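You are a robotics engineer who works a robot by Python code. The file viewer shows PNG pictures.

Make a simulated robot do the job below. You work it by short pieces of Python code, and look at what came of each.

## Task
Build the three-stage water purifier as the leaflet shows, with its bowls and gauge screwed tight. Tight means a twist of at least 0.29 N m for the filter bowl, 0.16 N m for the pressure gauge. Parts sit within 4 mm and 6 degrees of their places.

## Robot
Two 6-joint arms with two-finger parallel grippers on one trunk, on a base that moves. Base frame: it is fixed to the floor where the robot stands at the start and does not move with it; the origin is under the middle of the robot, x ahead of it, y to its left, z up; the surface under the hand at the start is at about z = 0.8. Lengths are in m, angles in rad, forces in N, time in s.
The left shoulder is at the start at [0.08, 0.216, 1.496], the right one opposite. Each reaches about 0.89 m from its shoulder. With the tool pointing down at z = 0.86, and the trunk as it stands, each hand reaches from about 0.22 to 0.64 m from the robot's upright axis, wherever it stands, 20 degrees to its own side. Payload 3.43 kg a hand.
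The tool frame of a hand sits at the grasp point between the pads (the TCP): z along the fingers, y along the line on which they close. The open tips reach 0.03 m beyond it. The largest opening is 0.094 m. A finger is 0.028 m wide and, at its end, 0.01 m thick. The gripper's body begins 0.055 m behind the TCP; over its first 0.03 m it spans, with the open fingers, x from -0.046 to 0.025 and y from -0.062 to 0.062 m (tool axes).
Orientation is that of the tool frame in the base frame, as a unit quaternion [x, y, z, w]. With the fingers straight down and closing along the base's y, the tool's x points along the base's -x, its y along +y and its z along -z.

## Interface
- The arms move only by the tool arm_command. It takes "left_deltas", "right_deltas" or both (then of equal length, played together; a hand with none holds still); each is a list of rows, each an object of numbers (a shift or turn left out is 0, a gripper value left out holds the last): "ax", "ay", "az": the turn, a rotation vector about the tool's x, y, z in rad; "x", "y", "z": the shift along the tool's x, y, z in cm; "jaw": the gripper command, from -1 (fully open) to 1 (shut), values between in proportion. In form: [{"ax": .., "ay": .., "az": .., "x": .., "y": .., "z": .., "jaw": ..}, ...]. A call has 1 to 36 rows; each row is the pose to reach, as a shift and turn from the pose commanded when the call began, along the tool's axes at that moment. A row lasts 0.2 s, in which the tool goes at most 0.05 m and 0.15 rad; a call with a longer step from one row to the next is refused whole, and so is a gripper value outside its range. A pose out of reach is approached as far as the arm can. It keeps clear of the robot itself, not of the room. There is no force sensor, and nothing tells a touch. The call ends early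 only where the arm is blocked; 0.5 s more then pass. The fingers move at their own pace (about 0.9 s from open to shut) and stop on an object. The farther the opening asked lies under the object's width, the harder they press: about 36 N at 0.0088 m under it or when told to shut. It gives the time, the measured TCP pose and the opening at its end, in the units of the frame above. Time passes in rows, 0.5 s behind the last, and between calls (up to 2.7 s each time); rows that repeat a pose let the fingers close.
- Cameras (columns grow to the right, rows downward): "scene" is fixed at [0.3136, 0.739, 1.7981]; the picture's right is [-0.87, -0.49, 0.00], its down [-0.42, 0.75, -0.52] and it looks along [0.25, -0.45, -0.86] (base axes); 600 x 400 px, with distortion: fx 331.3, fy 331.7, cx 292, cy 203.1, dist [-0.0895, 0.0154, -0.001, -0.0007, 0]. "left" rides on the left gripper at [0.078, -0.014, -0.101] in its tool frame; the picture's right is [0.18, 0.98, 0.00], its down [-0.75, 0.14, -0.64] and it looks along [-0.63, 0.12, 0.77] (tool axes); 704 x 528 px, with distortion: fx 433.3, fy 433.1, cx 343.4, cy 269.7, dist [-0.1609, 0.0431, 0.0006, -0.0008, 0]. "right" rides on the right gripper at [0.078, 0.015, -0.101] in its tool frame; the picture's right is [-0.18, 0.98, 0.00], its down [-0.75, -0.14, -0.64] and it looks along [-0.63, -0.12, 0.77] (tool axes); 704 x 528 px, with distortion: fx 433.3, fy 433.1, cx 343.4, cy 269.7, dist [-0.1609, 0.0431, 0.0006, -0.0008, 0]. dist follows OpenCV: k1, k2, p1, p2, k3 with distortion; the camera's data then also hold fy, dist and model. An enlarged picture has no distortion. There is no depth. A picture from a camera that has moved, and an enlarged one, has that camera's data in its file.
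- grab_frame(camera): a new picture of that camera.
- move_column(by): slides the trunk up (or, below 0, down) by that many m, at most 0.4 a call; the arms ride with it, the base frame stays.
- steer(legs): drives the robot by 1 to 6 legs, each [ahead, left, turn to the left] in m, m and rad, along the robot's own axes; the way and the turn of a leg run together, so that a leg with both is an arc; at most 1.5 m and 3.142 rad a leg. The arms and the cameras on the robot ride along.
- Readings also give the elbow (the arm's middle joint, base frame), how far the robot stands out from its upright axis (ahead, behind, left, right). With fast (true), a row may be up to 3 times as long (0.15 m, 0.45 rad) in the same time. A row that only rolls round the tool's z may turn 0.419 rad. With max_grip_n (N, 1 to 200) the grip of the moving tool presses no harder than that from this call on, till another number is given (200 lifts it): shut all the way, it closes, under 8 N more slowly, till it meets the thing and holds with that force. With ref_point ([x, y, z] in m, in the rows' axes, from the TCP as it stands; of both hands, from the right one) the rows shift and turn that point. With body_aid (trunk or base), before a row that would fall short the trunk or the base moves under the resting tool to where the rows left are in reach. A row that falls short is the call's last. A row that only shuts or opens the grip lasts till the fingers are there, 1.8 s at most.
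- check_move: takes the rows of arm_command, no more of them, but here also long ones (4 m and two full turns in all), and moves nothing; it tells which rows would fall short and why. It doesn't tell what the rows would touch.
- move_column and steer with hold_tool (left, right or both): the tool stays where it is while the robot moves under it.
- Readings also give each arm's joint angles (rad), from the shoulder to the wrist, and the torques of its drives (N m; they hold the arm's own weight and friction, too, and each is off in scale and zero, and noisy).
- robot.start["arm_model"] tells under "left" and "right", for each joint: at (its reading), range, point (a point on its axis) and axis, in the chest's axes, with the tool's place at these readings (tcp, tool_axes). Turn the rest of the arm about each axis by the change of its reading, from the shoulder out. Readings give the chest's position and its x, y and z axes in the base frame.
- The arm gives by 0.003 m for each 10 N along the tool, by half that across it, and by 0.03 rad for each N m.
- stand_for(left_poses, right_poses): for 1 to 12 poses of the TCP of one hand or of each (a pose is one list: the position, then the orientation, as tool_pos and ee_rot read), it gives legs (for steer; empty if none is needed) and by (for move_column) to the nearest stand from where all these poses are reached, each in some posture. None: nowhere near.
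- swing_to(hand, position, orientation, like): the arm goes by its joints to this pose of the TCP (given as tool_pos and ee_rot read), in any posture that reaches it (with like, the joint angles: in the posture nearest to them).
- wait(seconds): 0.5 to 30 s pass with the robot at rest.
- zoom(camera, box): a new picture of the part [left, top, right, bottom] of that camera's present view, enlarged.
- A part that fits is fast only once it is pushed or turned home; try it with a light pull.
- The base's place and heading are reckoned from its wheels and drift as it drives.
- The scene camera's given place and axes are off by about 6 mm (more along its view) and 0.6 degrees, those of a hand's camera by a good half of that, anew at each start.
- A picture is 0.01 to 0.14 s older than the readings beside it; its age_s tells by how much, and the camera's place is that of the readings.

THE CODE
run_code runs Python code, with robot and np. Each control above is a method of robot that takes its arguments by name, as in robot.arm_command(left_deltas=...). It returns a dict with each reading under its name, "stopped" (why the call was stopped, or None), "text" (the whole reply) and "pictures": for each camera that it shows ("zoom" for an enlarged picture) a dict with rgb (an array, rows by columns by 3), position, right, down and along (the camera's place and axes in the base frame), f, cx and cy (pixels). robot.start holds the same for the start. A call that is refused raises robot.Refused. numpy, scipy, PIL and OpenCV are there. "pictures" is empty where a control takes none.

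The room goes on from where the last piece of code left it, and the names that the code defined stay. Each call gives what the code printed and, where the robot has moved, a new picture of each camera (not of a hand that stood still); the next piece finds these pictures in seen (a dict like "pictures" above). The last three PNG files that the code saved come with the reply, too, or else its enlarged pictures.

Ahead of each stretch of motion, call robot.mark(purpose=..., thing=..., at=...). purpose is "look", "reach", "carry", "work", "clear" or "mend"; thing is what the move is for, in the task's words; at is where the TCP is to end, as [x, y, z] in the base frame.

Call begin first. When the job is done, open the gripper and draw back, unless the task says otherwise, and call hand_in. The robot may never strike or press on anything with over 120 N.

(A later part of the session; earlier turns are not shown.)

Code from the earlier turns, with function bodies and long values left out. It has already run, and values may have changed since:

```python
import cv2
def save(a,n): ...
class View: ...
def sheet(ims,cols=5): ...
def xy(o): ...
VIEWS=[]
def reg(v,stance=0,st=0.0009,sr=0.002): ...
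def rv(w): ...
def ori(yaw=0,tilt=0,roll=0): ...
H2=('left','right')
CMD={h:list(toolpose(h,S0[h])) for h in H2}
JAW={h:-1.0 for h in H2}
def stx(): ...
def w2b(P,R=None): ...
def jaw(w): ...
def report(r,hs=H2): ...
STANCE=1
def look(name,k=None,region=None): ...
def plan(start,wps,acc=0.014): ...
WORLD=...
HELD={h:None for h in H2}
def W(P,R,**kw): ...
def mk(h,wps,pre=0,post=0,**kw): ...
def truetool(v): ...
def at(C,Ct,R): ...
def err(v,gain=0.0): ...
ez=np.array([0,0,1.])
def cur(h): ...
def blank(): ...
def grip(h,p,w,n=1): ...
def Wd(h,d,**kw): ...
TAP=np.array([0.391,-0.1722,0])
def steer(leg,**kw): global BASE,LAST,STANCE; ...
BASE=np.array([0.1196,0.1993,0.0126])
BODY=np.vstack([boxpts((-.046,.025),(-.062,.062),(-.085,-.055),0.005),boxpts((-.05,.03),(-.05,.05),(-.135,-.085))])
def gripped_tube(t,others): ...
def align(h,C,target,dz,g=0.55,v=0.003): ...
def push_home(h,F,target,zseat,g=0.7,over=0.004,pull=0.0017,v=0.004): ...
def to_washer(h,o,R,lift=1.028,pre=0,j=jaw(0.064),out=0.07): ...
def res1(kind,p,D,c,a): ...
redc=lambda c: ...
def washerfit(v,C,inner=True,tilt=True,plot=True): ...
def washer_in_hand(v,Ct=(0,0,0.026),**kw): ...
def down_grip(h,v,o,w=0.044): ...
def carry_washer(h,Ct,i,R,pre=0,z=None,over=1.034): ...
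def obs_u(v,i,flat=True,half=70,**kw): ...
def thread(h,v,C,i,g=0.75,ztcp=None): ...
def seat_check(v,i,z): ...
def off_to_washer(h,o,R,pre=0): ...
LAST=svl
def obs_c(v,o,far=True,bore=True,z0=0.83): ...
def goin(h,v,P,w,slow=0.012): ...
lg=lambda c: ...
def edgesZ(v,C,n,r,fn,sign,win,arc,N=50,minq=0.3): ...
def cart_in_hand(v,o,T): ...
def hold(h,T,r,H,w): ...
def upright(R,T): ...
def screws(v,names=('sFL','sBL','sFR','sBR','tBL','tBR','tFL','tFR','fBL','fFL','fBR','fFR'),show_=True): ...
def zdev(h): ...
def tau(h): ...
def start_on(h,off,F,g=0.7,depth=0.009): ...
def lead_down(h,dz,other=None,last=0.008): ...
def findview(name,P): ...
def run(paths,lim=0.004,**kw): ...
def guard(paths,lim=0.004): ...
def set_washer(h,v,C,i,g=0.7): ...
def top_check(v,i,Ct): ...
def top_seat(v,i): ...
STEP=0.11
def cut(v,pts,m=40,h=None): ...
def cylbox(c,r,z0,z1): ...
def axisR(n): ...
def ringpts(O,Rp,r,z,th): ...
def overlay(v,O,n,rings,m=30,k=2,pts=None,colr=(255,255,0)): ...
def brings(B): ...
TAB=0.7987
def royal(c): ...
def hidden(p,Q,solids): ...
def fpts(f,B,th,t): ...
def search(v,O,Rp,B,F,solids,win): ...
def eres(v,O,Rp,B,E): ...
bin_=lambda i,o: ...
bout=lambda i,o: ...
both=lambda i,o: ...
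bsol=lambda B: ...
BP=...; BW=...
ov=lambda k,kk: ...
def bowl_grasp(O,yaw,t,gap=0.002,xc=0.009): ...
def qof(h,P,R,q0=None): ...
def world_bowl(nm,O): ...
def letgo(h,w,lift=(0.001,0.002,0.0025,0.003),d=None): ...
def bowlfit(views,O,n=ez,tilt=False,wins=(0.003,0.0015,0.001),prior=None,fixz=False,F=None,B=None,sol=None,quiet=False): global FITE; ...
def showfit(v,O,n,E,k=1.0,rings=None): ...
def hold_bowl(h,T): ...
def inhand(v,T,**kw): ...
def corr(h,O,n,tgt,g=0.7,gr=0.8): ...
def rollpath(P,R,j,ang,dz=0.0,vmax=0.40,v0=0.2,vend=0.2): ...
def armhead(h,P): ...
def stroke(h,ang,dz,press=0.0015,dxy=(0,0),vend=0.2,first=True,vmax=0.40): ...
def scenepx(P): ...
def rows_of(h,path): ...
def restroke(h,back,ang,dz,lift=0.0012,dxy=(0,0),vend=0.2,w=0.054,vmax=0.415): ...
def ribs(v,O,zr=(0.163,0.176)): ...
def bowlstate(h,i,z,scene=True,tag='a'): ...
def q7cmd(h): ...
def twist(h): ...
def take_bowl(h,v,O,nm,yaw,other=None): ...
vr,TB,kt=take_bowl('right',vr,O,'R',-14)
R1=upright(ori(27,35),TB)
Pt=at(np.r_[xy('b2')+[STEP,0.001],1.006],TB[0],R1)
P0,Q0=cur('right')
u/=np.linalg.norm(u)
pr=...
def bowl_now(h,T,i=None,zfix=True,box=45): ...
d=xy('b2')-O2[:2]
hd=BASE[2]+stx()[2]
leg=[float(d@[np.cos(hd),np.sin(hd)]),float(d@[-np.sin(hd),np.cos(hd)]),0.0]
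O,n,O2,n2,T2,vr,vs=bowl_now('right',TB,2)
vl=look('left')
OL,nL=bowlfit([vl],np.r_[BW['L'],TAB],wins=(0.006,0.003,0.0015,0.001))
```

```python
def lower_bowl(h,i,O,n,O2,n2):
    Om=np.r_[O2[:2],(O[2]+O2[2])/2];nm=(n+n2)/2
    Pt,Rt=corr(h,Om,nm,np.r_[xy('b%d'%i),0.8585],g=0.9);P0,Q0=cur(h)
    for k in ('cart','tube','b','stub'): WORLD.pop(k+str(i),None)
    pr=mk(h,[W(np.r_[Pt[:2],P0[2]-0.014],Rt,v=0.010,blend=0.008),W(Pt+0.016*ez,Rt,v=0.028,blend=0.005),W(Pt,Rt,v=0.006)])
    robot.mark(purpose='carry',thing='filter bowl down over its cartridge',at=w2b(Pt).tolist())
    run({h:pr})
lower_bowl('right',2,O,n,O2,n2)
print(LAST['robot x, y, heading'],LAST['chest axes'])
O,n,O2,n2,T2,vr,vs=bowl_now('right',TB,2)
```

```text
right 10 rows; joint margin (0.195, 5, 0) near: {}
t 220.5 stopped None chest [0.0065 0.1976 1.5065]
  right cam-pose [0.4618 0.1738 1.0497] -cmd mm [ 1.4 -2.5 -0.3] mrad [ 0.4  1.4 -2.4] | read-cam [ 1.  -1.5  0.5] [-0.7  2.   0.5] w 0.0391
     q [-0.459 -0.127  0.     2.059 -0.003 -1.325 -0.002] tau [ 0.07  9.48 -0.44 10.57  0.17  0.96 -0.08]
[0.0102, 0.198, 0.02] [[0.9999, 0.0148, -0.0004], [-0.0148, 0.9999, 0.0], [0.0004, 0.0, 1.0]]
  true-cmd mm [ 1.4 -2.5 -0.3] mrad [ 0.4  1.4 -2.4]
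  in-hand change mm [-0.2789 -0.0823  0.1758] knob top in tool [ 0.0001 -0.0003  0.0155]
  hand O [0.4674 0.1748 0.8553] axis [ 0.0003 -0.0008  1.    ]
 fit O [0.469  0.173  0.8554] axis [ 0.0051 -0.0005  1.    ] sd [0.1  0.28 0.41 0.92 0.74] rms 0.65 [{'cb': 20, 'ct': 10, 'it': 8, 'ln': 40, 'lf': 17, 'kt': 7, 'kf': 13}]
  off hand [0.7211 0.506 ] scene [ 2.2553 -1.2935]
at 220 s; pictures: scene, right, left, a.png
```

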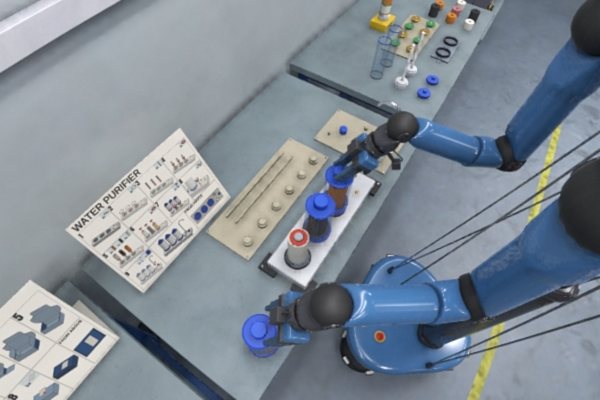

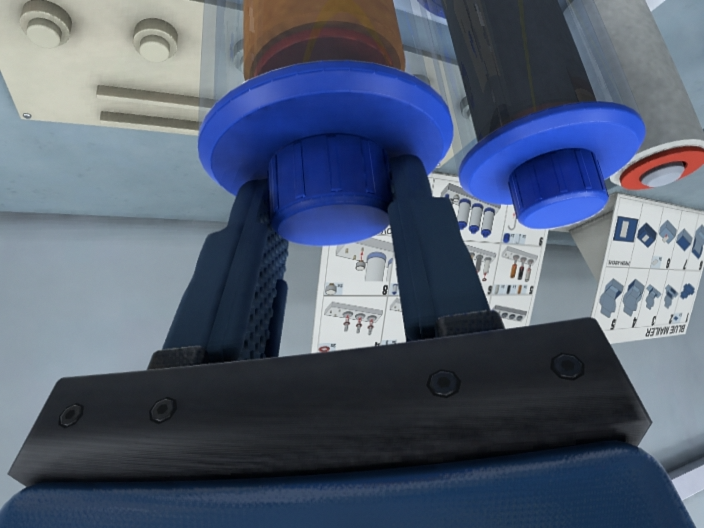

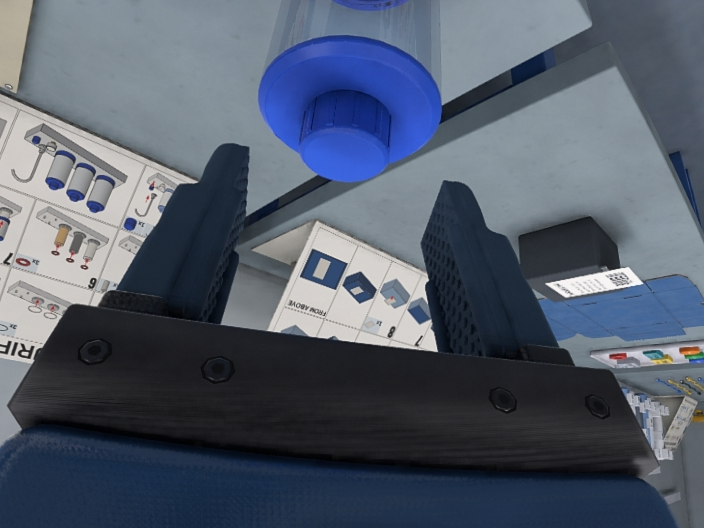

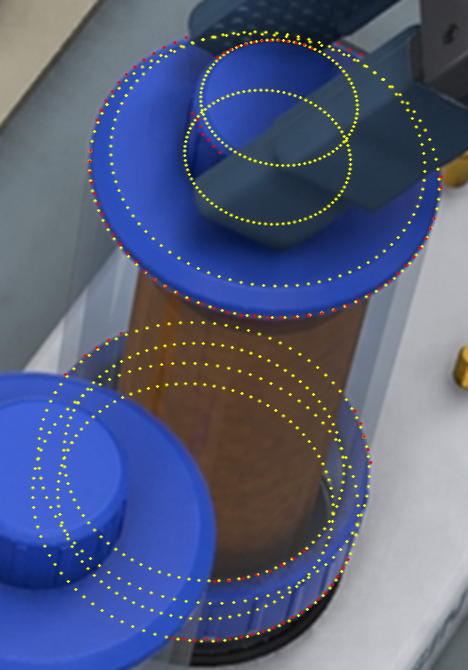

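```python
def rebase():
    global BASE
    new=np.array([LAST['chest position'][0],LAST['chest position'][1],np.arctan2(LAST['chest axes'][0][1],LAST['chest axes'][0][0])]);Rz=rv([0,0,new[2]-BASE[2]])
    for h in H2: CMD[h]=[Rz@(CMD[h][0]-[BASE[0],BASE[1],0])+[new[0],new[1],0],Rz@CMD[h][1]]
    print('rebase',(new-BASE)*1e3);BASE=new
rebase()
def seat_bowl(h,i,O,n,O2,n2,T,g=0.75):
    Om=np.r_[O2[:2],(O[2]+O2[2])/2];nm=0.3*n+0.7*n2
    Pt,Rt=corr(h,Om,nm,np.r_[xy('b%d'%i),0.8515-0.003],g=g,gr=0.6);P0,Q0=cur(h);t0=tau(h).copy()
    robot.mark(purpose='carry',thing='filter bowl onto its boss',at=w2b(Pt).tolist())
    run({h:mk(h,[W(np.r_[Pt[:2],P0[2]-0.001],Rt,v=0.002,blend=0.001),W(Pt,Rt,v=0.003)])})
    print('  dtau',tau(h)-t0);return bowl_now(h,T,i)
O,n,O2,n2,T2,vr,vs=seat_bowl('right',2,O,n,O2,n2,TB)
```

```text
rebase [ 3.  -1.8  0. ]
  right 4 rows; joint margin (0.513, 3, 0) near: {}
t 221.5 stopped None chest [0.007  0.1979 1.5059]
  right cam-pose [0.4596 0.1743 1.0462] -cmd mm [-1.7 -1.2  3.1] mrad [-0.6  0.5 -2.4] | read-cam [ 0.5  0.4 -0.8] [-1.5  0.6 -2.8] w 0.0392
     q [-0.466 -0.134  0.     2.047 -0.009 -1.306  0.003] tau [-0.1   9.36 -0.51  8.77  0.54  0.78 -0.11]
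  dtau [-0.17 -0.12 -0.07 -1.8   0.37 -0.18 -0.03]
  true-cmd mm [-1.7 -1.2  3.1] mrad [-0.6  0.5 -2.4]
  in-hand change mm [-0.3844  0.0217  0.2678] knob top in tool [ 0.0001 -0.0003  0.0155]
  hand O [0.4659 0.1752 0.8518] axis [-0.0032 -0.0004  1.    ]
 fit O [0.4675 0.1739 0.8506] axis [ 0.0015 -0.      1.    ] sd [0.12 0.41 0.65 0.9  0.79] rms 0.64 [{'cb': 19, 'ct': 10, 'it': 4, 'ln': 40, 'lf': 17, 'kt': 6, 'kf': 12}]
  off hand [-0.7822  0.9413] scene [ 0.7336 -0.3544]
at 222 s; pictures: scene, right, a.png
```

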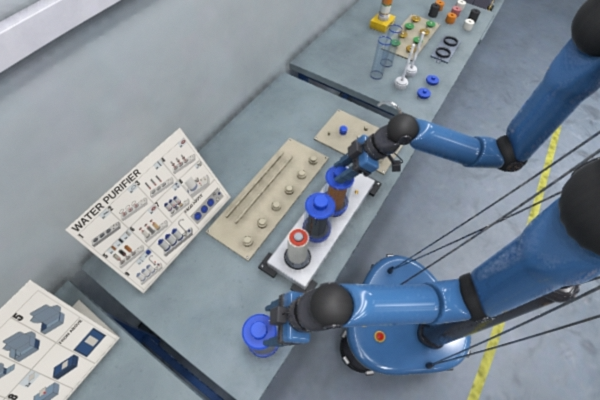

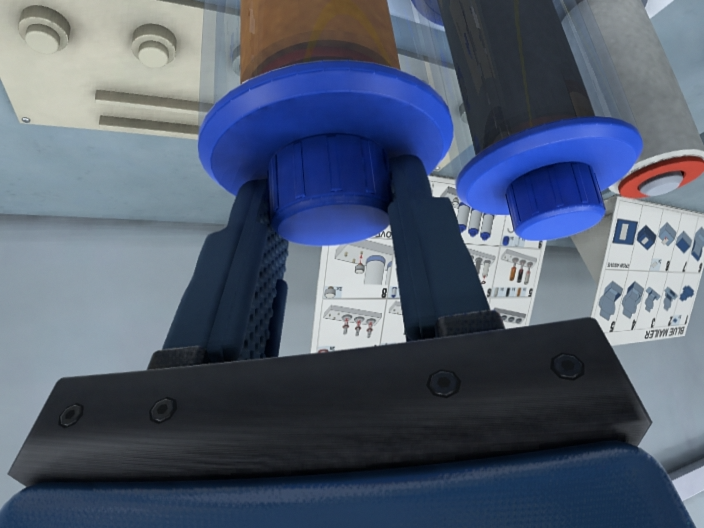

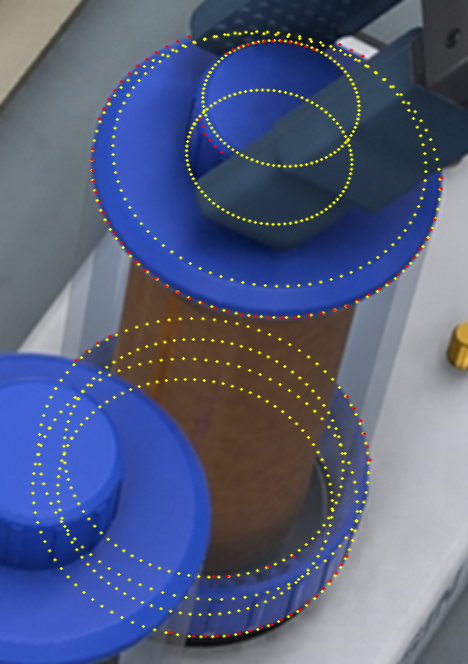

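```python
def to_top(h,i,v,O,n,yaw0,relieve=0.003,other=None):
    P,R=truetool(v);K=O+n*BP['zk'];Pc,Qc=cur(h);e=(P-Pc)*[1,1,0]
    Kc=K-e                                  # knob's axis in commanded coordinates
    Os=np.r_[Kc[:2],0.8515-0.0018];Pv=Os+ez*(BP['zl1']+0.033);ah=armhead(h,Pv);j=jaw(0.058);Pc,Qc=CMD[h]
    pr=[(Pc+0.6*relieve*ez,Qc,JAW[h]),(Pc+relieve*ez,Qc,j),(Pc+(relieve+0.0005)*ez,Qc,j),(Pc+(relieve+0.001)*ez,Qc,j)]
    Pm,Rm=bowl_grasp(Os,yaw0+10,18,gap=0.003,xc=0.005)
    pr+=plan(pr[-1],[W(Pm,Rm,blend=0.02),W(Pv,ori(yaw0+22))])
    pr+=rollpath(*pr[-1],-np.radians(ah+165-yaw0-22),vmax=0.415)
    HELD[h]=None;world_bowl(str(i),np.r_[Kc[:2],0.8505])
    robot.mark(purpose='reach',thing='bowl knob from above, wrist wound back for screwing',at=w2b(Pv).tolist())
    run({h:pr,**(other or {})},lim=0.0005)
    for k in ('bowl','knob','collar'): WORLD.pop(k+str(i),None)
    v,zh,zs,kt=bowlstate(h,i,0.8512)
    P,R=truetool(v);d=R@kt;print('  knob from TCP (world) mm',d*1e3);return v,d,kt
vr,d,kt=to_top('right',2,vr,O,n,27)
vs=View('scene',6,(300,140,385,235));reg(vs,STANCE)
O2,n2=bowlfit([vs],np.r_[xy('b2'),0.8515],tilt=0.02,fixz=0.0004);print('off',(O2[:2]-xy('b2'))*1e3,'knob off',((O2+n2*BP['zk'])[:2]-xy('b2'))*1e3)
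save(showfit(vs,O2,n2,FITE[0],k=2),'b.png')
```

```text
right 21 rows; joint margin (0.048, 5, 20) near: {'finger-bowl2': (np.float64(1.5), 9), 'finger-knob2': (np.float64(-5.9), 0)}
t 226.1 stopped None chest [0.0071 0.1973 1.5065]
  right cam-pose [0.4677 0.1783 1.0432] -cmd mm [-1.6 -0.8  0.7] mrad [-1.3  5.3  2.6] | read-cam [2.3 1.1 0.3] [-1.3  0.5 -0.5] w 0.0579
     q [-0.461  0.232  0.     1.728  0.    -1.965 -2.883] tau [-0.52 15.56 -0.44  7.84  0.12  0.02 -0.14]
  true-cmd mm [-1.6 -0.8  0.7] mrad [-1.3  5.3  2.6]
  hand: knob top in tool [-0.0024 -0.0001  0.0108] O [0.463  0.1751 0.8509]
  scene z 0.8512 [0.0016 0.     1.    ]
  knob from TCP (world) mm [ -2.447   -0.422  -10.7892]
 fit O [0.4674 0.1742 0.851 ] axis [ 0.0016 -0.0002  1.    ] sd [0.11 0.35 0.54 0.93 0.73] rms 0.67 [{'cb': 21, 'ct': 10, 'it': 7, 'ln': 40, 'lf': 20, 'kb': 6, 'kt': 6}]
off [ 0.7136 -0.0715] knob off [ 1.0062 -0.1025]
at 226 s; pictures: scene, right, a.png, b.png
```

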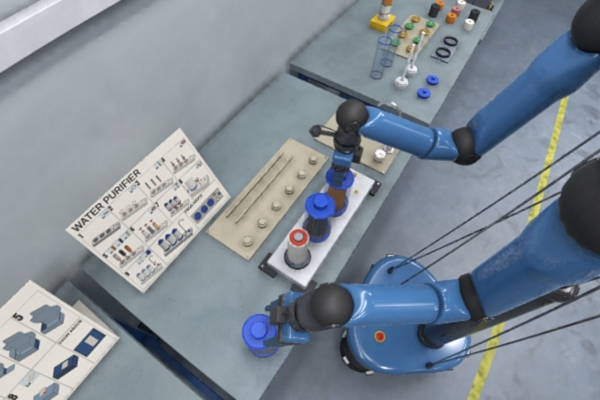

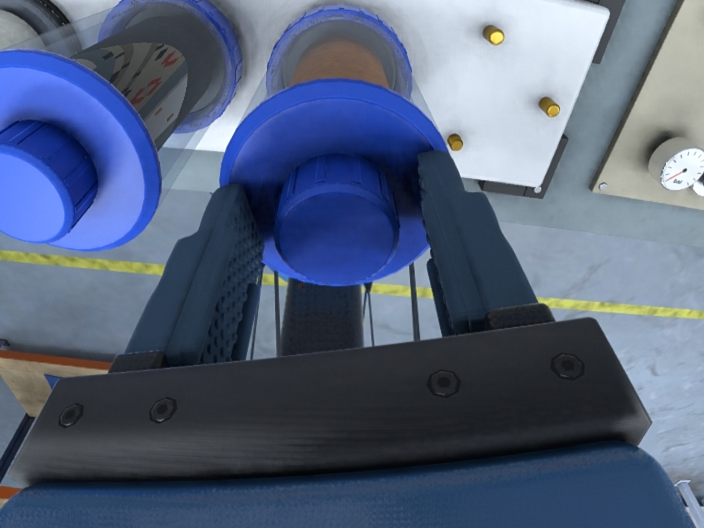

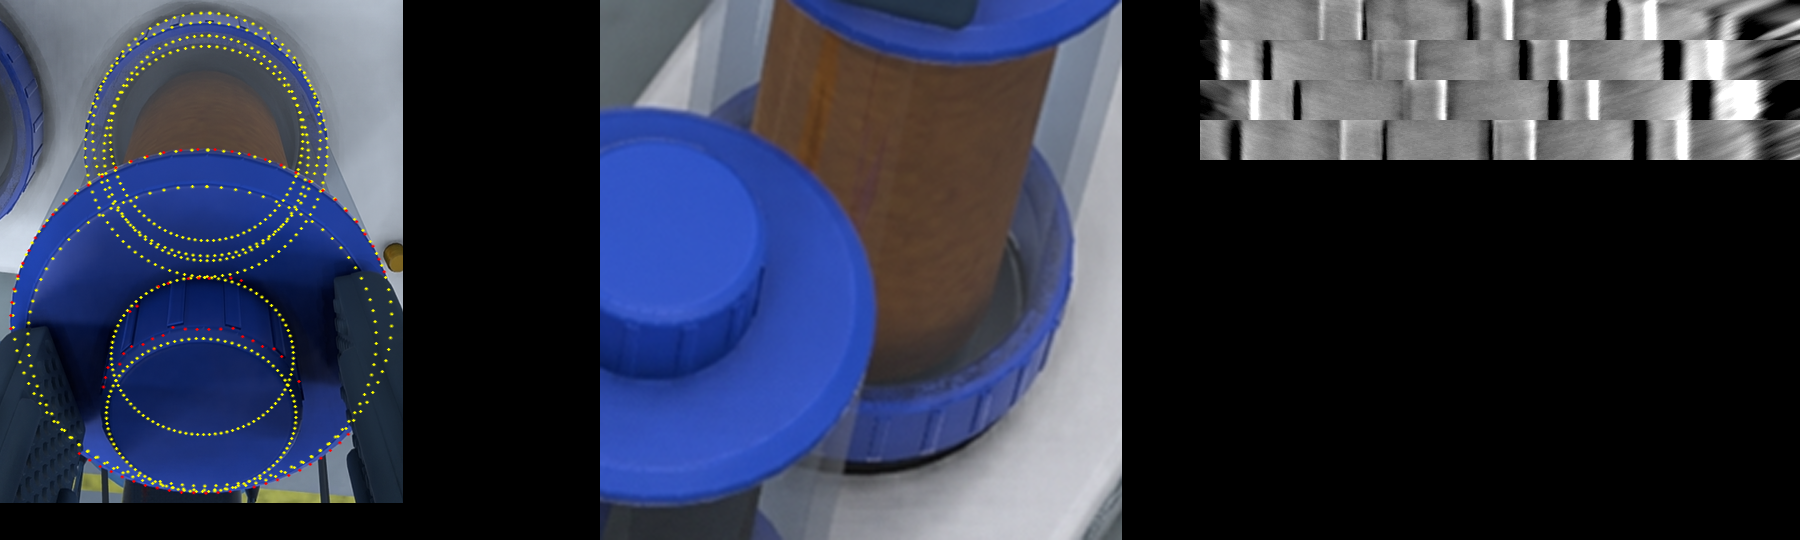

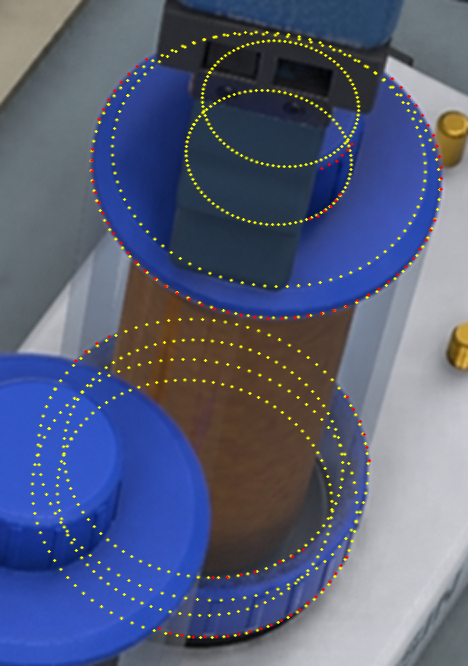

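```python
vSp2=look('right',3,(400,0,704,260))
def first_stroke(h,d,ang=5.76,dz=0.0034,press=0.0012):
    P,R=CMD[h];HELD[h]=dict(w=0.04,pts=np.zeros((2,3)));P1=P+np.r_[d[:2],0];P2=P1-press*ez
    p=[(P1,R,JAW[h])] if np.linalg.norm(d[:2])>0.0008 else [];P1=P1 if p else P
    return p+[(P1,R,1.0),(P2,R,1.0)]+rollpath(P2,R,1.0,ang,dz,vmax=0.415)
robot.mark(purpose='work',thing='screw the filter bowl over the orange cartridge on',at=w2b(cur('right')[0]-0.004*ez).tolist())
run({'right':first_stroke('right',d*0.85)},max_grip_n=22)
twist('right')
vr,zh,zs,kt=bowlstate('right',2,0.8478)
save(vSp2.im,'b.png')
```

```text
right 18 rows; joint margin (0.046, 5, 1) near: {}
t 231.0 stopped None chest [0.0072 0.1968 1.5064]
  right cam-pose [0.4665 0.177  1.0389] -cmd mm [-0.7 -1.8  1. ] mrad [-2.   0.7 -4.3] | read-cam [1.7 0.  0.9] [ 1.3  1.2 -1.2] w 0.039
     q [-0.463  0.222  0.     1.731 -0.003 -1.955  2.887] tau [-0.94 13.98 -0.55  7.84  0.44  0.15 -0.08]
  lag read -5.5 mrad, q7 2.8870 cmd 2.8817, tau7 -0.08
  true-cmd mm [-0.7 -1.8  1. ] mrad [-2.   0.7 -4.3]
  hand: knob top in tool [ 0.0004 -0.0003  0.0109] O [0.4643 0.1745 0.8465]
  scene z 0.8475 [ 0.0016 -0.      1.    ]
at 231 s; pictures: scene, right, a.png, b.png
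```

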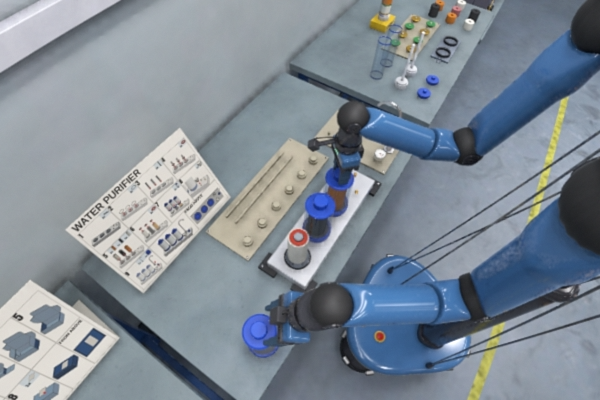

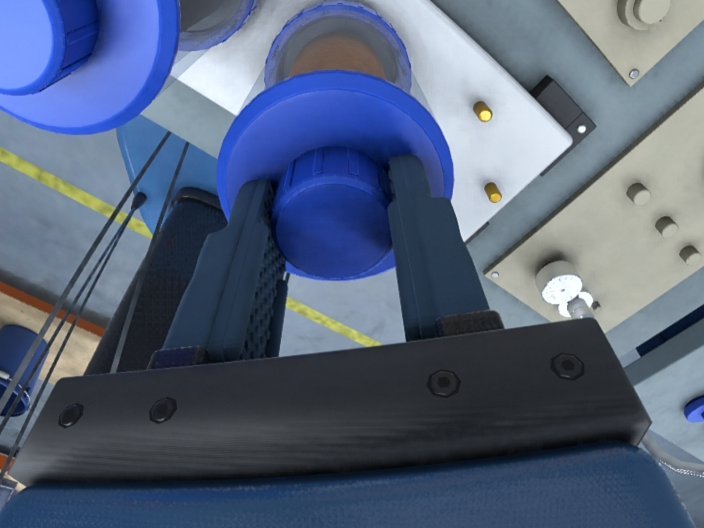

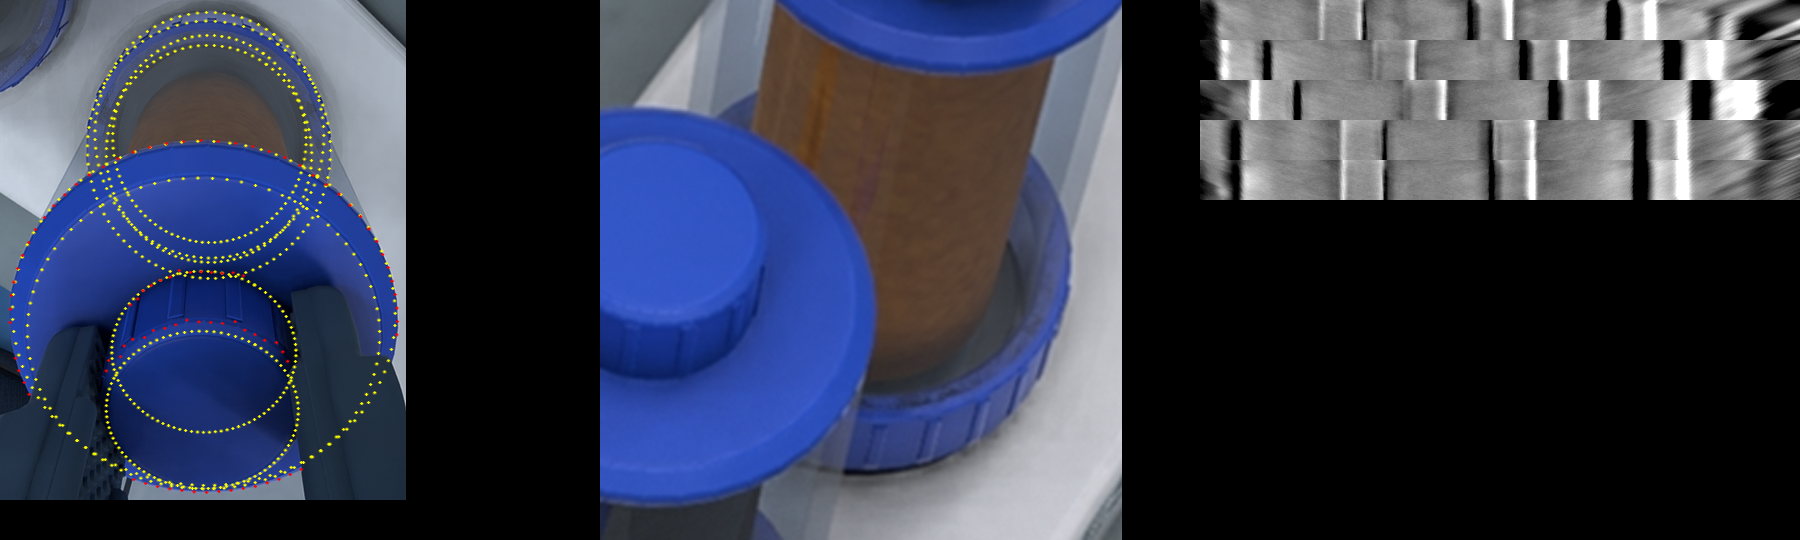

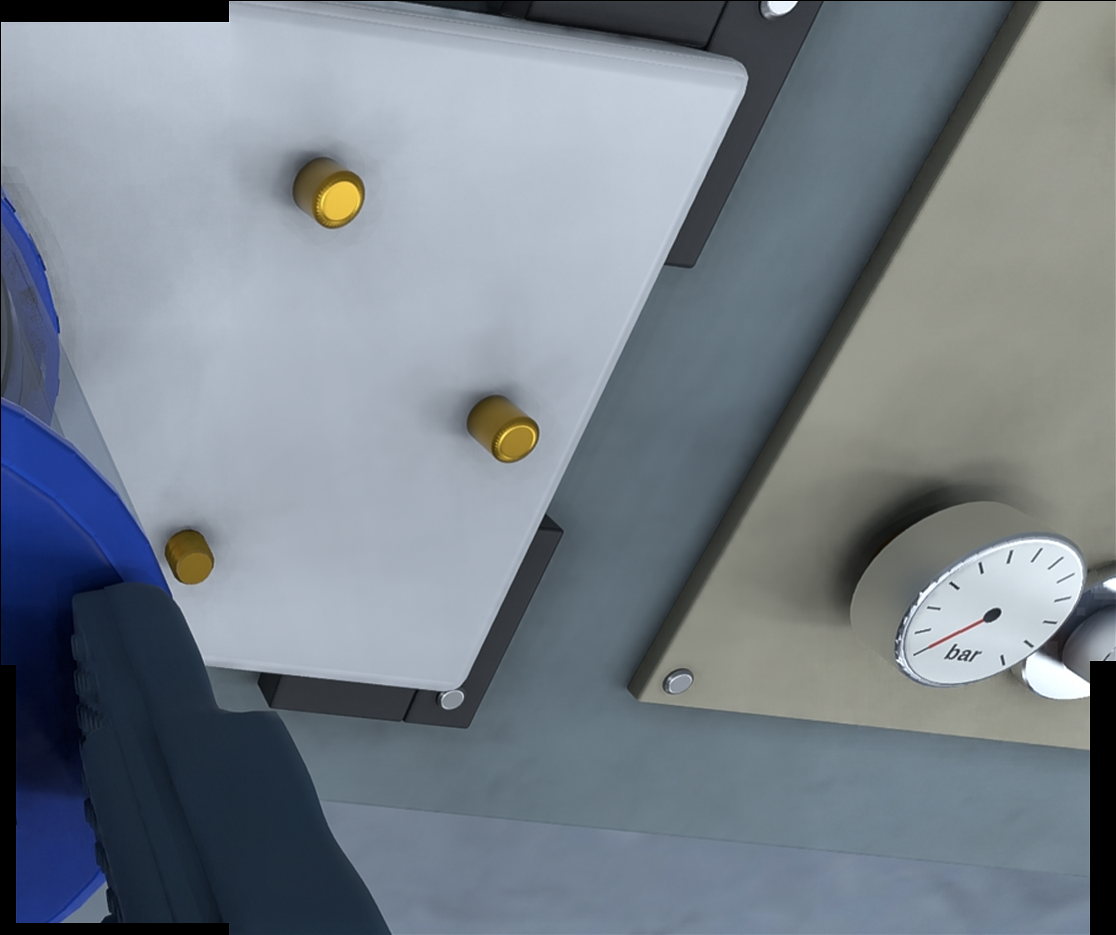

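```python
vSp3=look('right',3,(420,40,704,330))
robot.mark(purpose='work',thing='screw the filter bowl over the orange cartridge on',at=w2b(cur('right')[0]-0.003*ez).tolist())
run({'right':restroke('right',5.76,5.76,0.0034,lift=0.0005)})
twist('right')
vr,zh,zs,kt=bowlstate('right',2,0.8442,tag='b')
```

```text
right 32 rows; joint margin (0.058, 5, 16) near: {}
t 239.4 stopped None chest [0.0071 0.197  1.5065]
  right cam-pose [0.465  0.1775 1.0363] -cmd mm [-2.2 -1.3  1.3] mrad [-3.4 -0.7  2.2] | read-cam [ 1.1 -0.3  0.9] [-1.1  1.1 -1.5] w 0.0394
     q [-0.464  0.218  0.     1.724 -0.005 -1.943  2.88 ] tau [-0.9  14.45 -0.82  8.22  0.74  0.24  0.  ]
  lag read 0.8 mrad, q7 2.8800 cmd 2.8817, tau7 0.00
  true-cmd mm [-2.2 -1.3  1.3] mrad [-3.4 -0.7  2.2]
  hand: knob top in tool [ 0.0006 -0.0003  0.0107] O [0.4631 0.1752 0.844 ]
  scene z 0.8438 [0.0011 0.0003 1.    ]
at 239 s; pictures: scene, right, b.png
```

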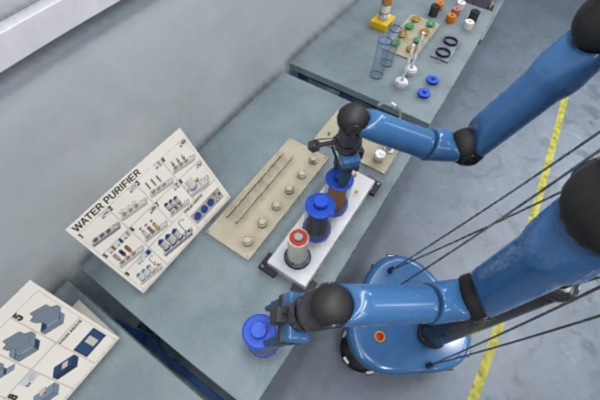

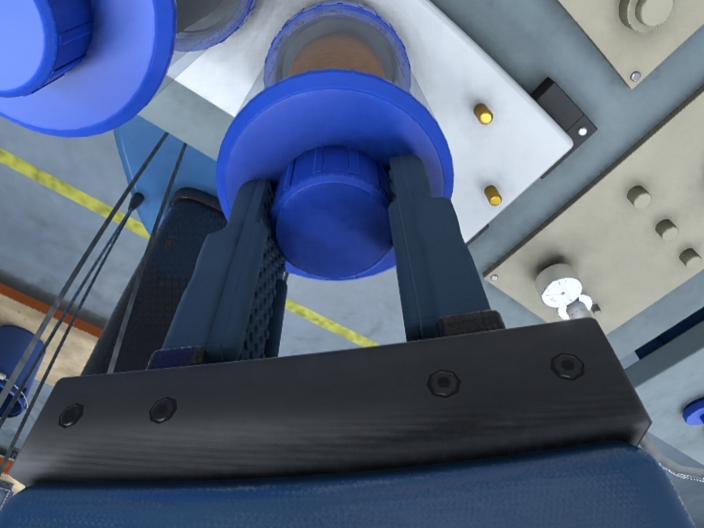

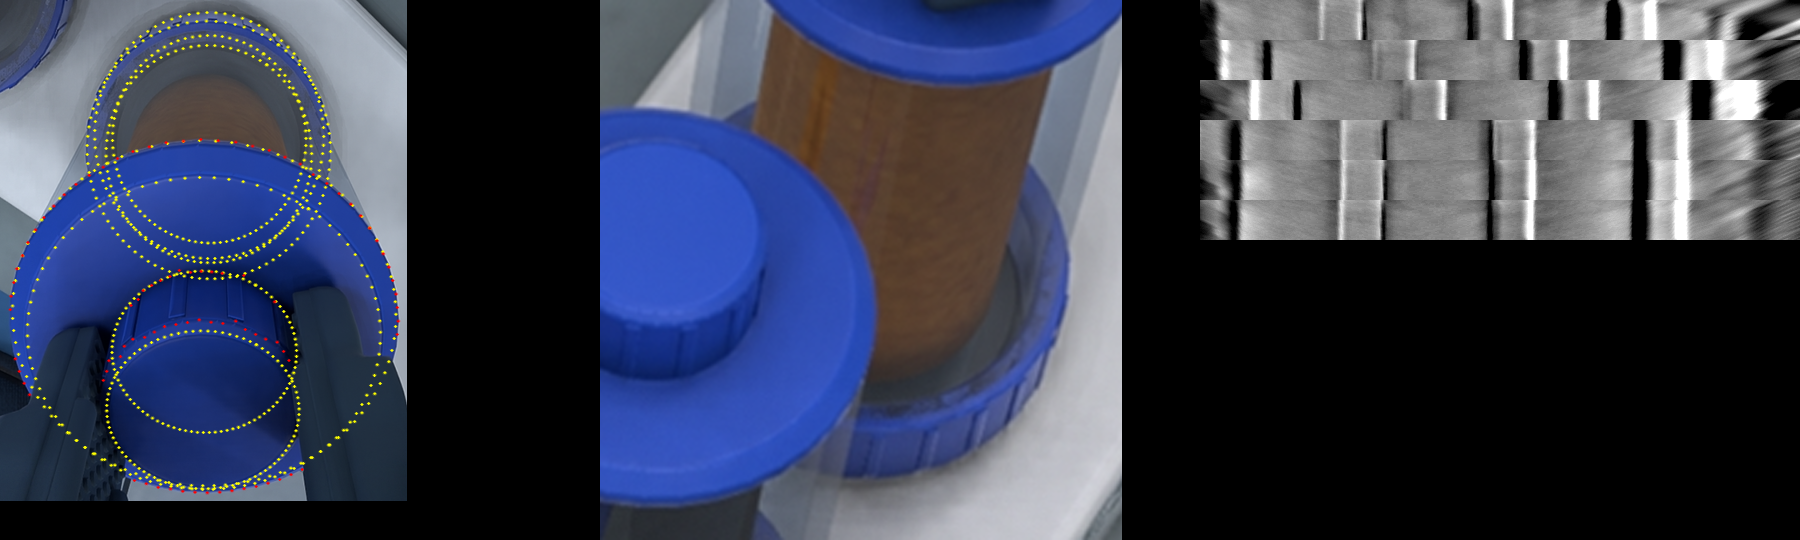

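```python
robot.mark(purpose='work',thing='screw the filter bowl over the orange cartridge tight',at=w2b(cur('right')[0]-0.001*ez).tolist())
run({'right':restroke('right',2.6,1.95,0.0008,lift=0.0005,vend=0.07,vmax=0.3)})
twist('right')
vr,zh,zs,kt=bowlstate('right',2,0.8432,tag='b')
```

```text
right 19 rows; joint margin (0.067, 5, 10) near: {}
t 245.0 stopped None chest [0.0068 0.1976 1.5064]
  right cam-pose [0.466  0.1786 1.0369] -cmd mm [-1.1 -0.2  2.2] mrad [ 4.3 -0.3 17.2] | read-cam [ 1.2 -0.  -1.4] [ 2.7 -1.8  0.3] w 0.0395
     q [-0.461  0.216  0.     1.726  0.005 -1.939  2.213] tau [ 1.24 15.29 -0.7   8.21 -0.21  0.22  0.66]
  lag read 17.5 mrad, q7 2.2130 cmd 2.2316, tau7 0.66
  true-cmd mm [-1.1 -0.2  2.2] mrad [ 4.3 -0.3 17.2]
  hand: knob top in tool [-0.001  -0.0003  0.0113] O [0.4633 0.1749 0.844 ]
  scene z 0.8431 [ 0.0002 -0.0003  1.    ]
at 245 s; pictures: scene, right, b.png
```

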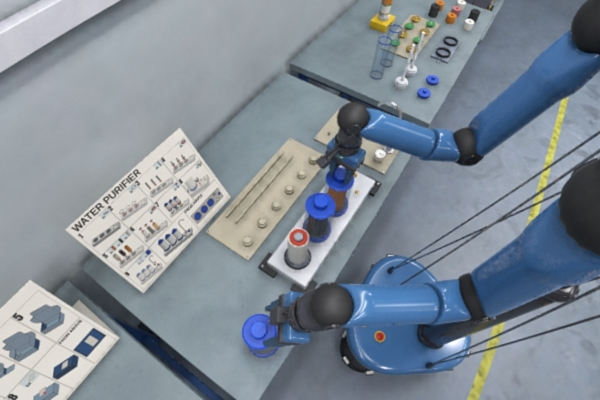

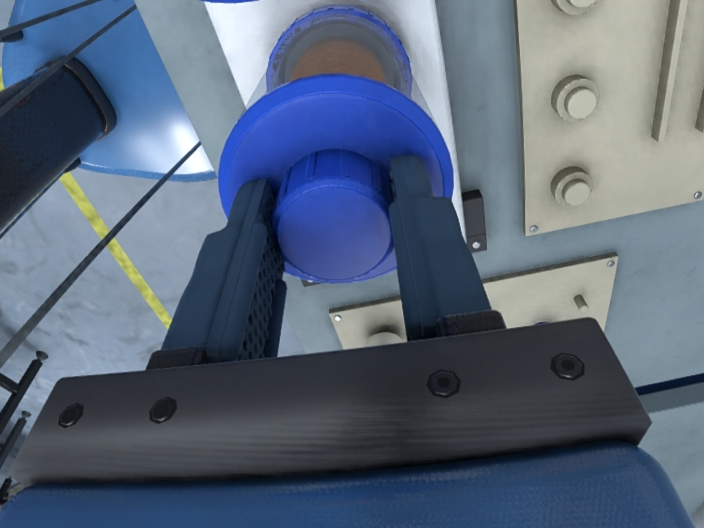

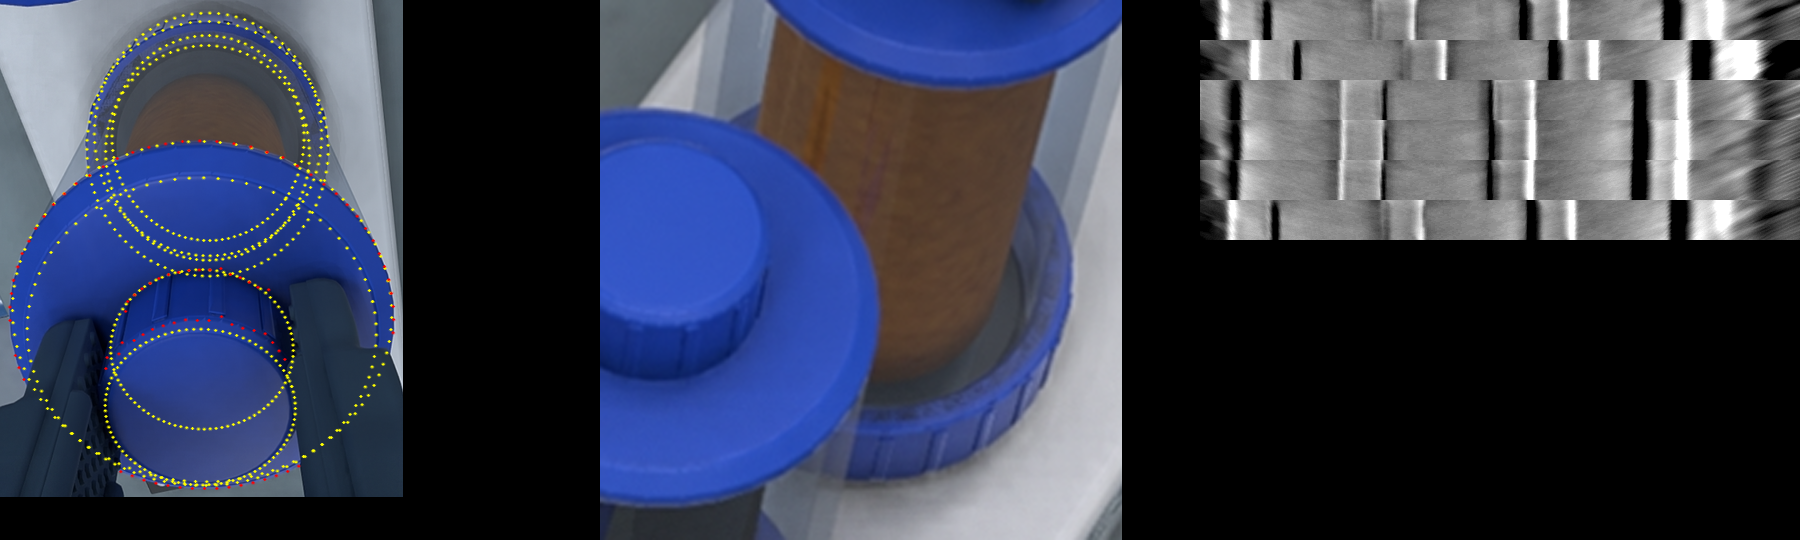

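```python
world_bowl('2',np.r_[xy('b2'),0.8432])
G0=np.array([0.413,-0.1185]);CP0=np.array([0.586,-0.177])
L=[]
for v in VIEWS:
    H_,W_=v.im.shape[:2]
    for nm,c,z in (('gauge',G0,0.825),('cap',CP0,0.82),('tap',TAP[:2],0.83)):
        X=np.r_[c,z];uv=v.proj(X[None])[0]
        if (X-v.p)@v.R[:,2]>0.02 and 20<uv[0]<W_-20 and 20<uv[1]<H_-20:
            d=v.p-X;L.append((nm,v.id,v.name,round(float(np.linalg.norm(d)/v.f*1e3),2),int(np.degrees(np.arctan2(d[2],np.hypot(*d[:2])))),int(np.degrees(np.arctan2(d[1],d[0])))))
for nm in ('gauge','cap','tap'): print(nm,[l[1:] for l in sorted(L,key=lambda l:l[3]) if l[0]==nm])
blank()
```

```text
gauge [('v132', 'right', 0.35, 44, 65), ('v135', 'right', 0.36, 41, 70), ('v133', 'right', 0.54, 41, 70), ('v136', 'right', 0.54, 41, 70), ('v104', 'right', 0.64, 35, 72), ('v0', 'scene', 0.65, 48, 96), ('v3', 'scene', 0.65, 48, 96), ('v64', 'scene', 0.65, 48, 96), ('v66', 'scene', 0.65, 48, 96), ('v120', 'scene', 0.65, 48, 96), ('v123', 'scene', 0.65, 48, 96), ('v126', 'scene', 0.65, 48, 96), ('v128', 'scene', 0.65, 48, 96), ('v130', 'scene', 0.65, 48, 96), ('v131', 'scene', 0.65, 48, 96), ('v134', 'scene', 0.65, 48, 96), ('v137', 'scene', 0.65, 48, 96), ('v139', 'scene', 0.65, 48, 96), ('v106', 'right', 0.66, 33, 76), ('v108', 'right', 0.66, 33, 76)]
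cap [('v37', 'right', 0.27, 68, 168), ('v2', 'right', 0.3, 82, 157), ('v26', 'right', 0.31, 54, 153), ('v32', 'right', 0.31, 59, 166), ('v36', 'right', 0.32, 71, 166), ('v25', 'right', 0.35, 58, 153), ('v31', 'right', 0.35, 61, 167), ('v51', 'right', 0.55, 27, 117), ('v53', 'right', 0.55, 27, 117), ('v24', 'right', 0.56, 30, 116), ('v65', 'left', 0.56, 22, 120), ('v67', 'left', 0.56, 22, 120), ('v70', 'left', 0.56, 22, 120), ('v86', 'right', 0.59, 34, 117), ('v87', 'right', 0.59, 34, 117), ('v48', 'right', 0.6, 35, 117), ('v84', 'right', 0.6, 35, 117), ('v63', 'left', 0.64, 36, 120), ('v0', 'scene', 0.68, 45, 106), ('v3', 'scene', 0.68, 45, 106), ('v118', 'scene', 0.68, 45, 106), ('v120', 'scene', 0.68, 45, 106), ('v123', 'scene', 0.68, 45, 106), ('v106', 'right', 0.71, 31, 96), ('v108', 'right', 0.71, 31, 96)]
tap [('v135', 'right', 0.39, 36, 69), ('v133', 'right', 0.59, 36, 69), ('v136', 'right', 0.59, 36, 70), ('v0', 'scene', 0.67, 46, 94), ('v3', 'scene', 0.67, 46, 94), ('v120', 'scene', 0.67, 46, 94), ('v123', 'scene', 0.67, 46, 94), ('v130', 'scene', 0.67, 46, 94), ('v131', 'scene', 0.67, 46, 94), ('v104', 'right', 0.69, 31, 71)]
at 245 s; pictures: a.png
```

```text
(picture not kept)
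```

```python
V=lambda i:VIEWS[i]
def big(im,h=430): k=h/im.shape[0];return cv2.resize(im,None,fx=k,fy=k,interpolation=cv2.INTER_CUBIC)
save(sheet([big(cut(V(i),cylbox(G0,0.024,0.806,0.845),15)[0]) for i in (132,135,104,0)]+[big(cut(V(i),cylbox(CP0,0.016,0.806,0.83),15)[0]) for i in (37,26,51,0)],4),'a.png')
save(sheet([big(cut(V(i),cylbox(TAP[:2],0.03,0.806,1.035)+cylbox([0.48,-0.18],0.01,0.98,1.03),15)[0],800) for i in (0,3)]+[big(cut(V(i),cylbox(TAP[:2],0.026,0.806,0.88),15)[0],500) for i in (135,104)],4),'b.png')
print(BODY.min(0),BODY.max(0),len(BODY));
for z0 in np.arange(-0.06,-0.22,-0.02):
    b=BODY[abs(BODY[:,2]-z0)<0.008]
    if len(b):print(round(z0,3),b[:,:2].min(0),b[:,:2].max(0),np.hypot(b[:,0],b[:,1]).max())
u=scenepx(np.r_[xy('b2'),1.15]);vh=View('scene',6,(int(u[0]-45),int(u[1]-50),int(u[0]+45),int(u[1]+50)));reg(vh,STANCE);save(cv2.resize(vh.im,None,fx=1.5,fy=1.5,interpolation=cv2.INTER_CUBIC),'c.png')
```

```text
[-0.05  -0.062 -0.135] [ 0.03   0.062 -0.055] 1636
-0.06 [-0.046 -0.062] [0.025 0.062] 0.07720103626247513
-0.08 [-0.05  -0.062] [0.03  0.062] 0.07720103626247513
-0.1 [-0.05 -0.05] [0.03 0.05] 0.07071067811865475
-0.12 [-0.05 -0.05] [0.03 0.05] 0.07071067811865475
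-0.14 [-0.05 -0.05] [0.03 0.05] 0.07071067811865475
at 245 s; pictures: c.png
```

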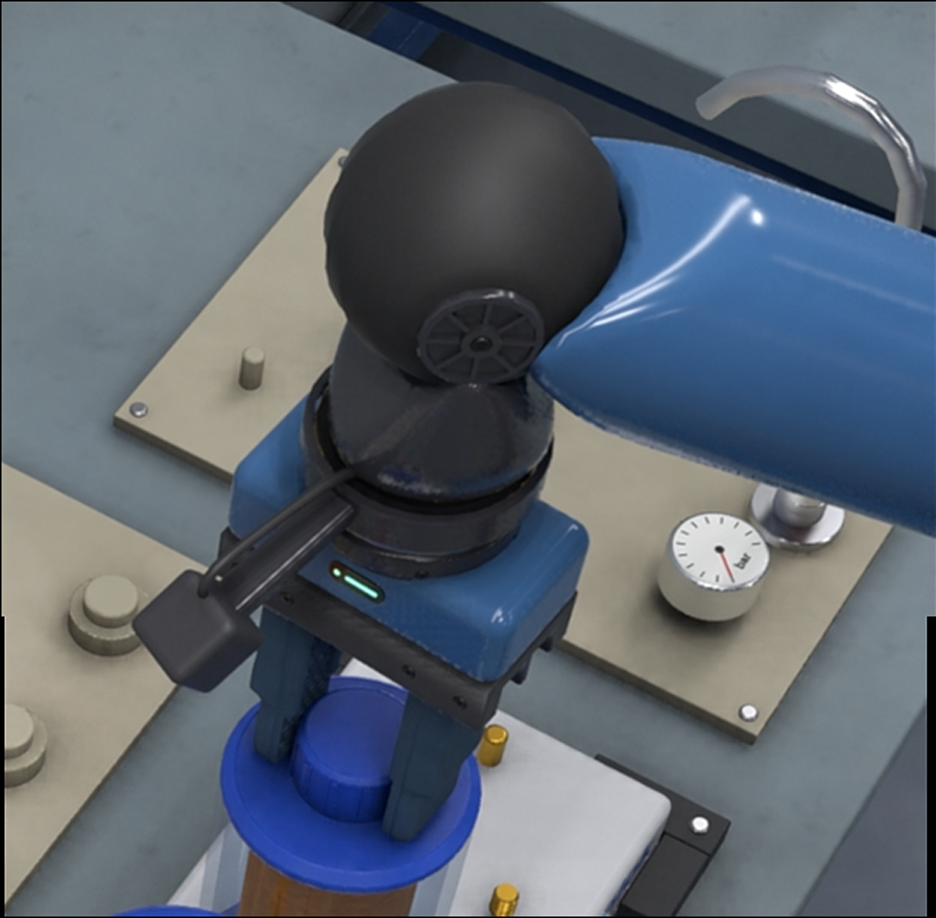

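```python
save(sheet([big(cut(V(i),cylbox(G0,0.024,0.806,0.845),15)[0],400) for i in (132,135,104,0)]+[big(cut(V(i),cylbox(CP0,0.016,0.806,0.83),15)[0],400) for i in (37,26,51,0)],4),'g1.png')
save(sheet([big(cut(V(i),cylbox(TAP[:2],0.03,0.806,1.035)+cylbox([0.48,-0.18],0.01,0.98,1.03),15)[0],800) for i in (0,3)]+[big(cut(V(i),cylbox(TAP[:2],0.026,0.806,0.88),15)[0],450) for i in (135,104)],4),'g2.png')
```

```text
at 245 s; pictures: g1.png
```

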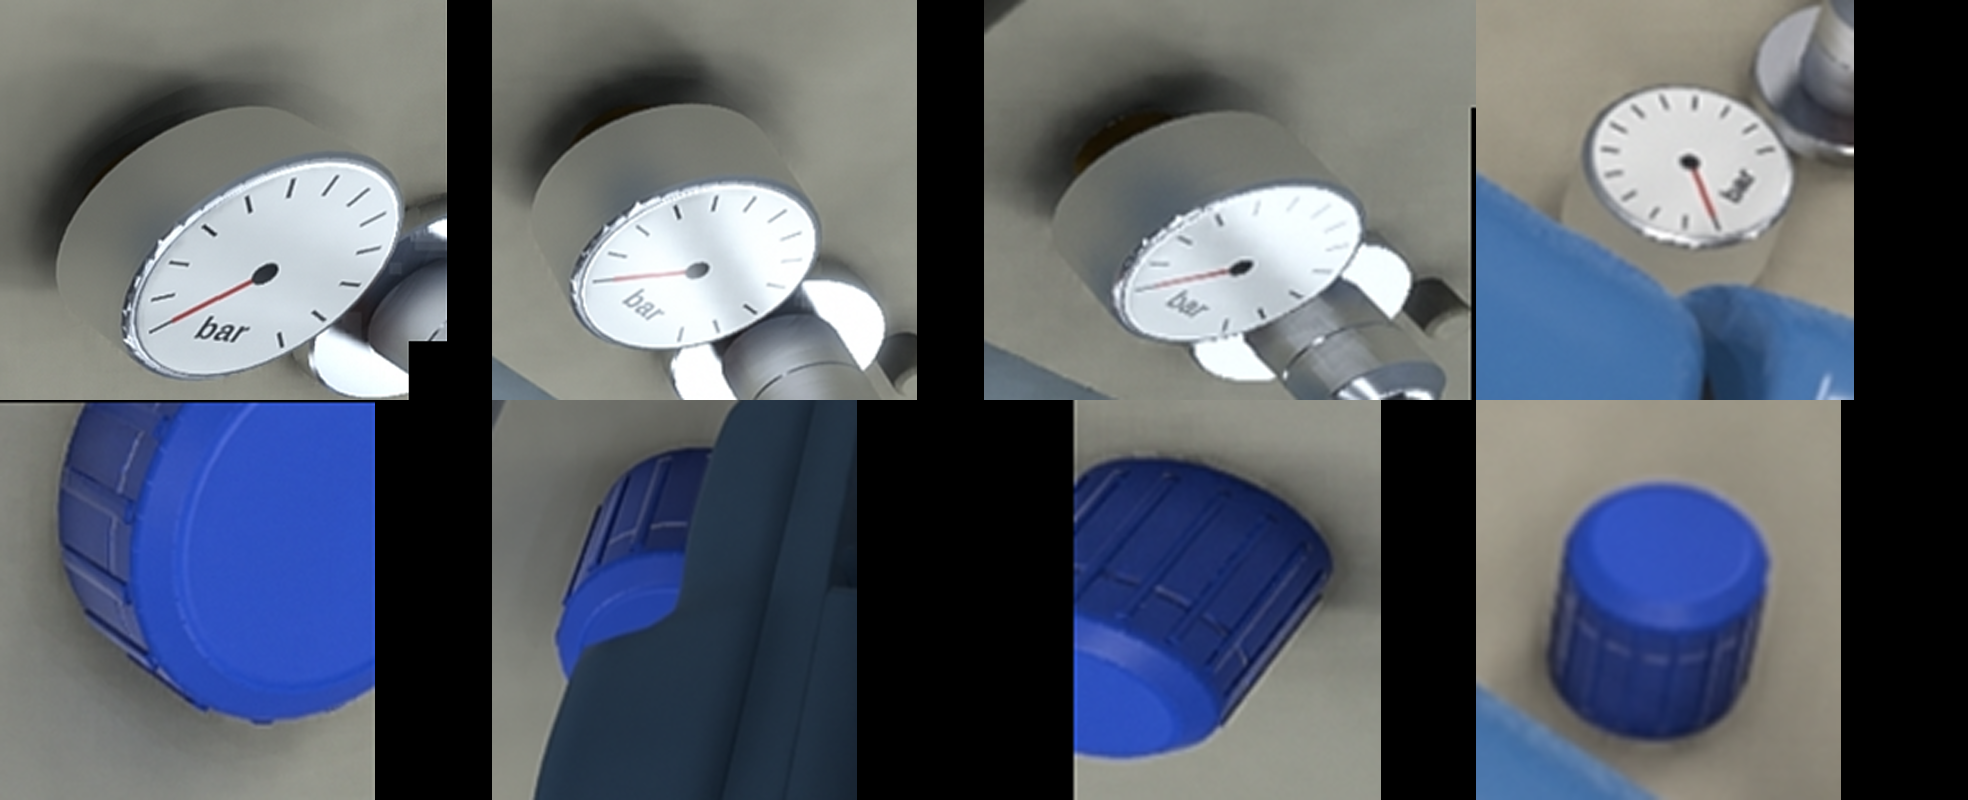

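```python
save(np.hstack([big(cut(V(i),cylbox(TAP[:2],0.03,0.806,1.035)+cylbox([0.48,-0.18],0.01,0.98,1.03),15)[0],700) for i in (0,3)]),'g2.png')
save(np.hstack([big(cut(V(i),cylbox(TAP[:2],0.026,0.806,0.88),15)[0],450) for i in (135,104,3)]),'g3.png')
```

```text
at 245 s; pictures: g2.png, g3.png
```

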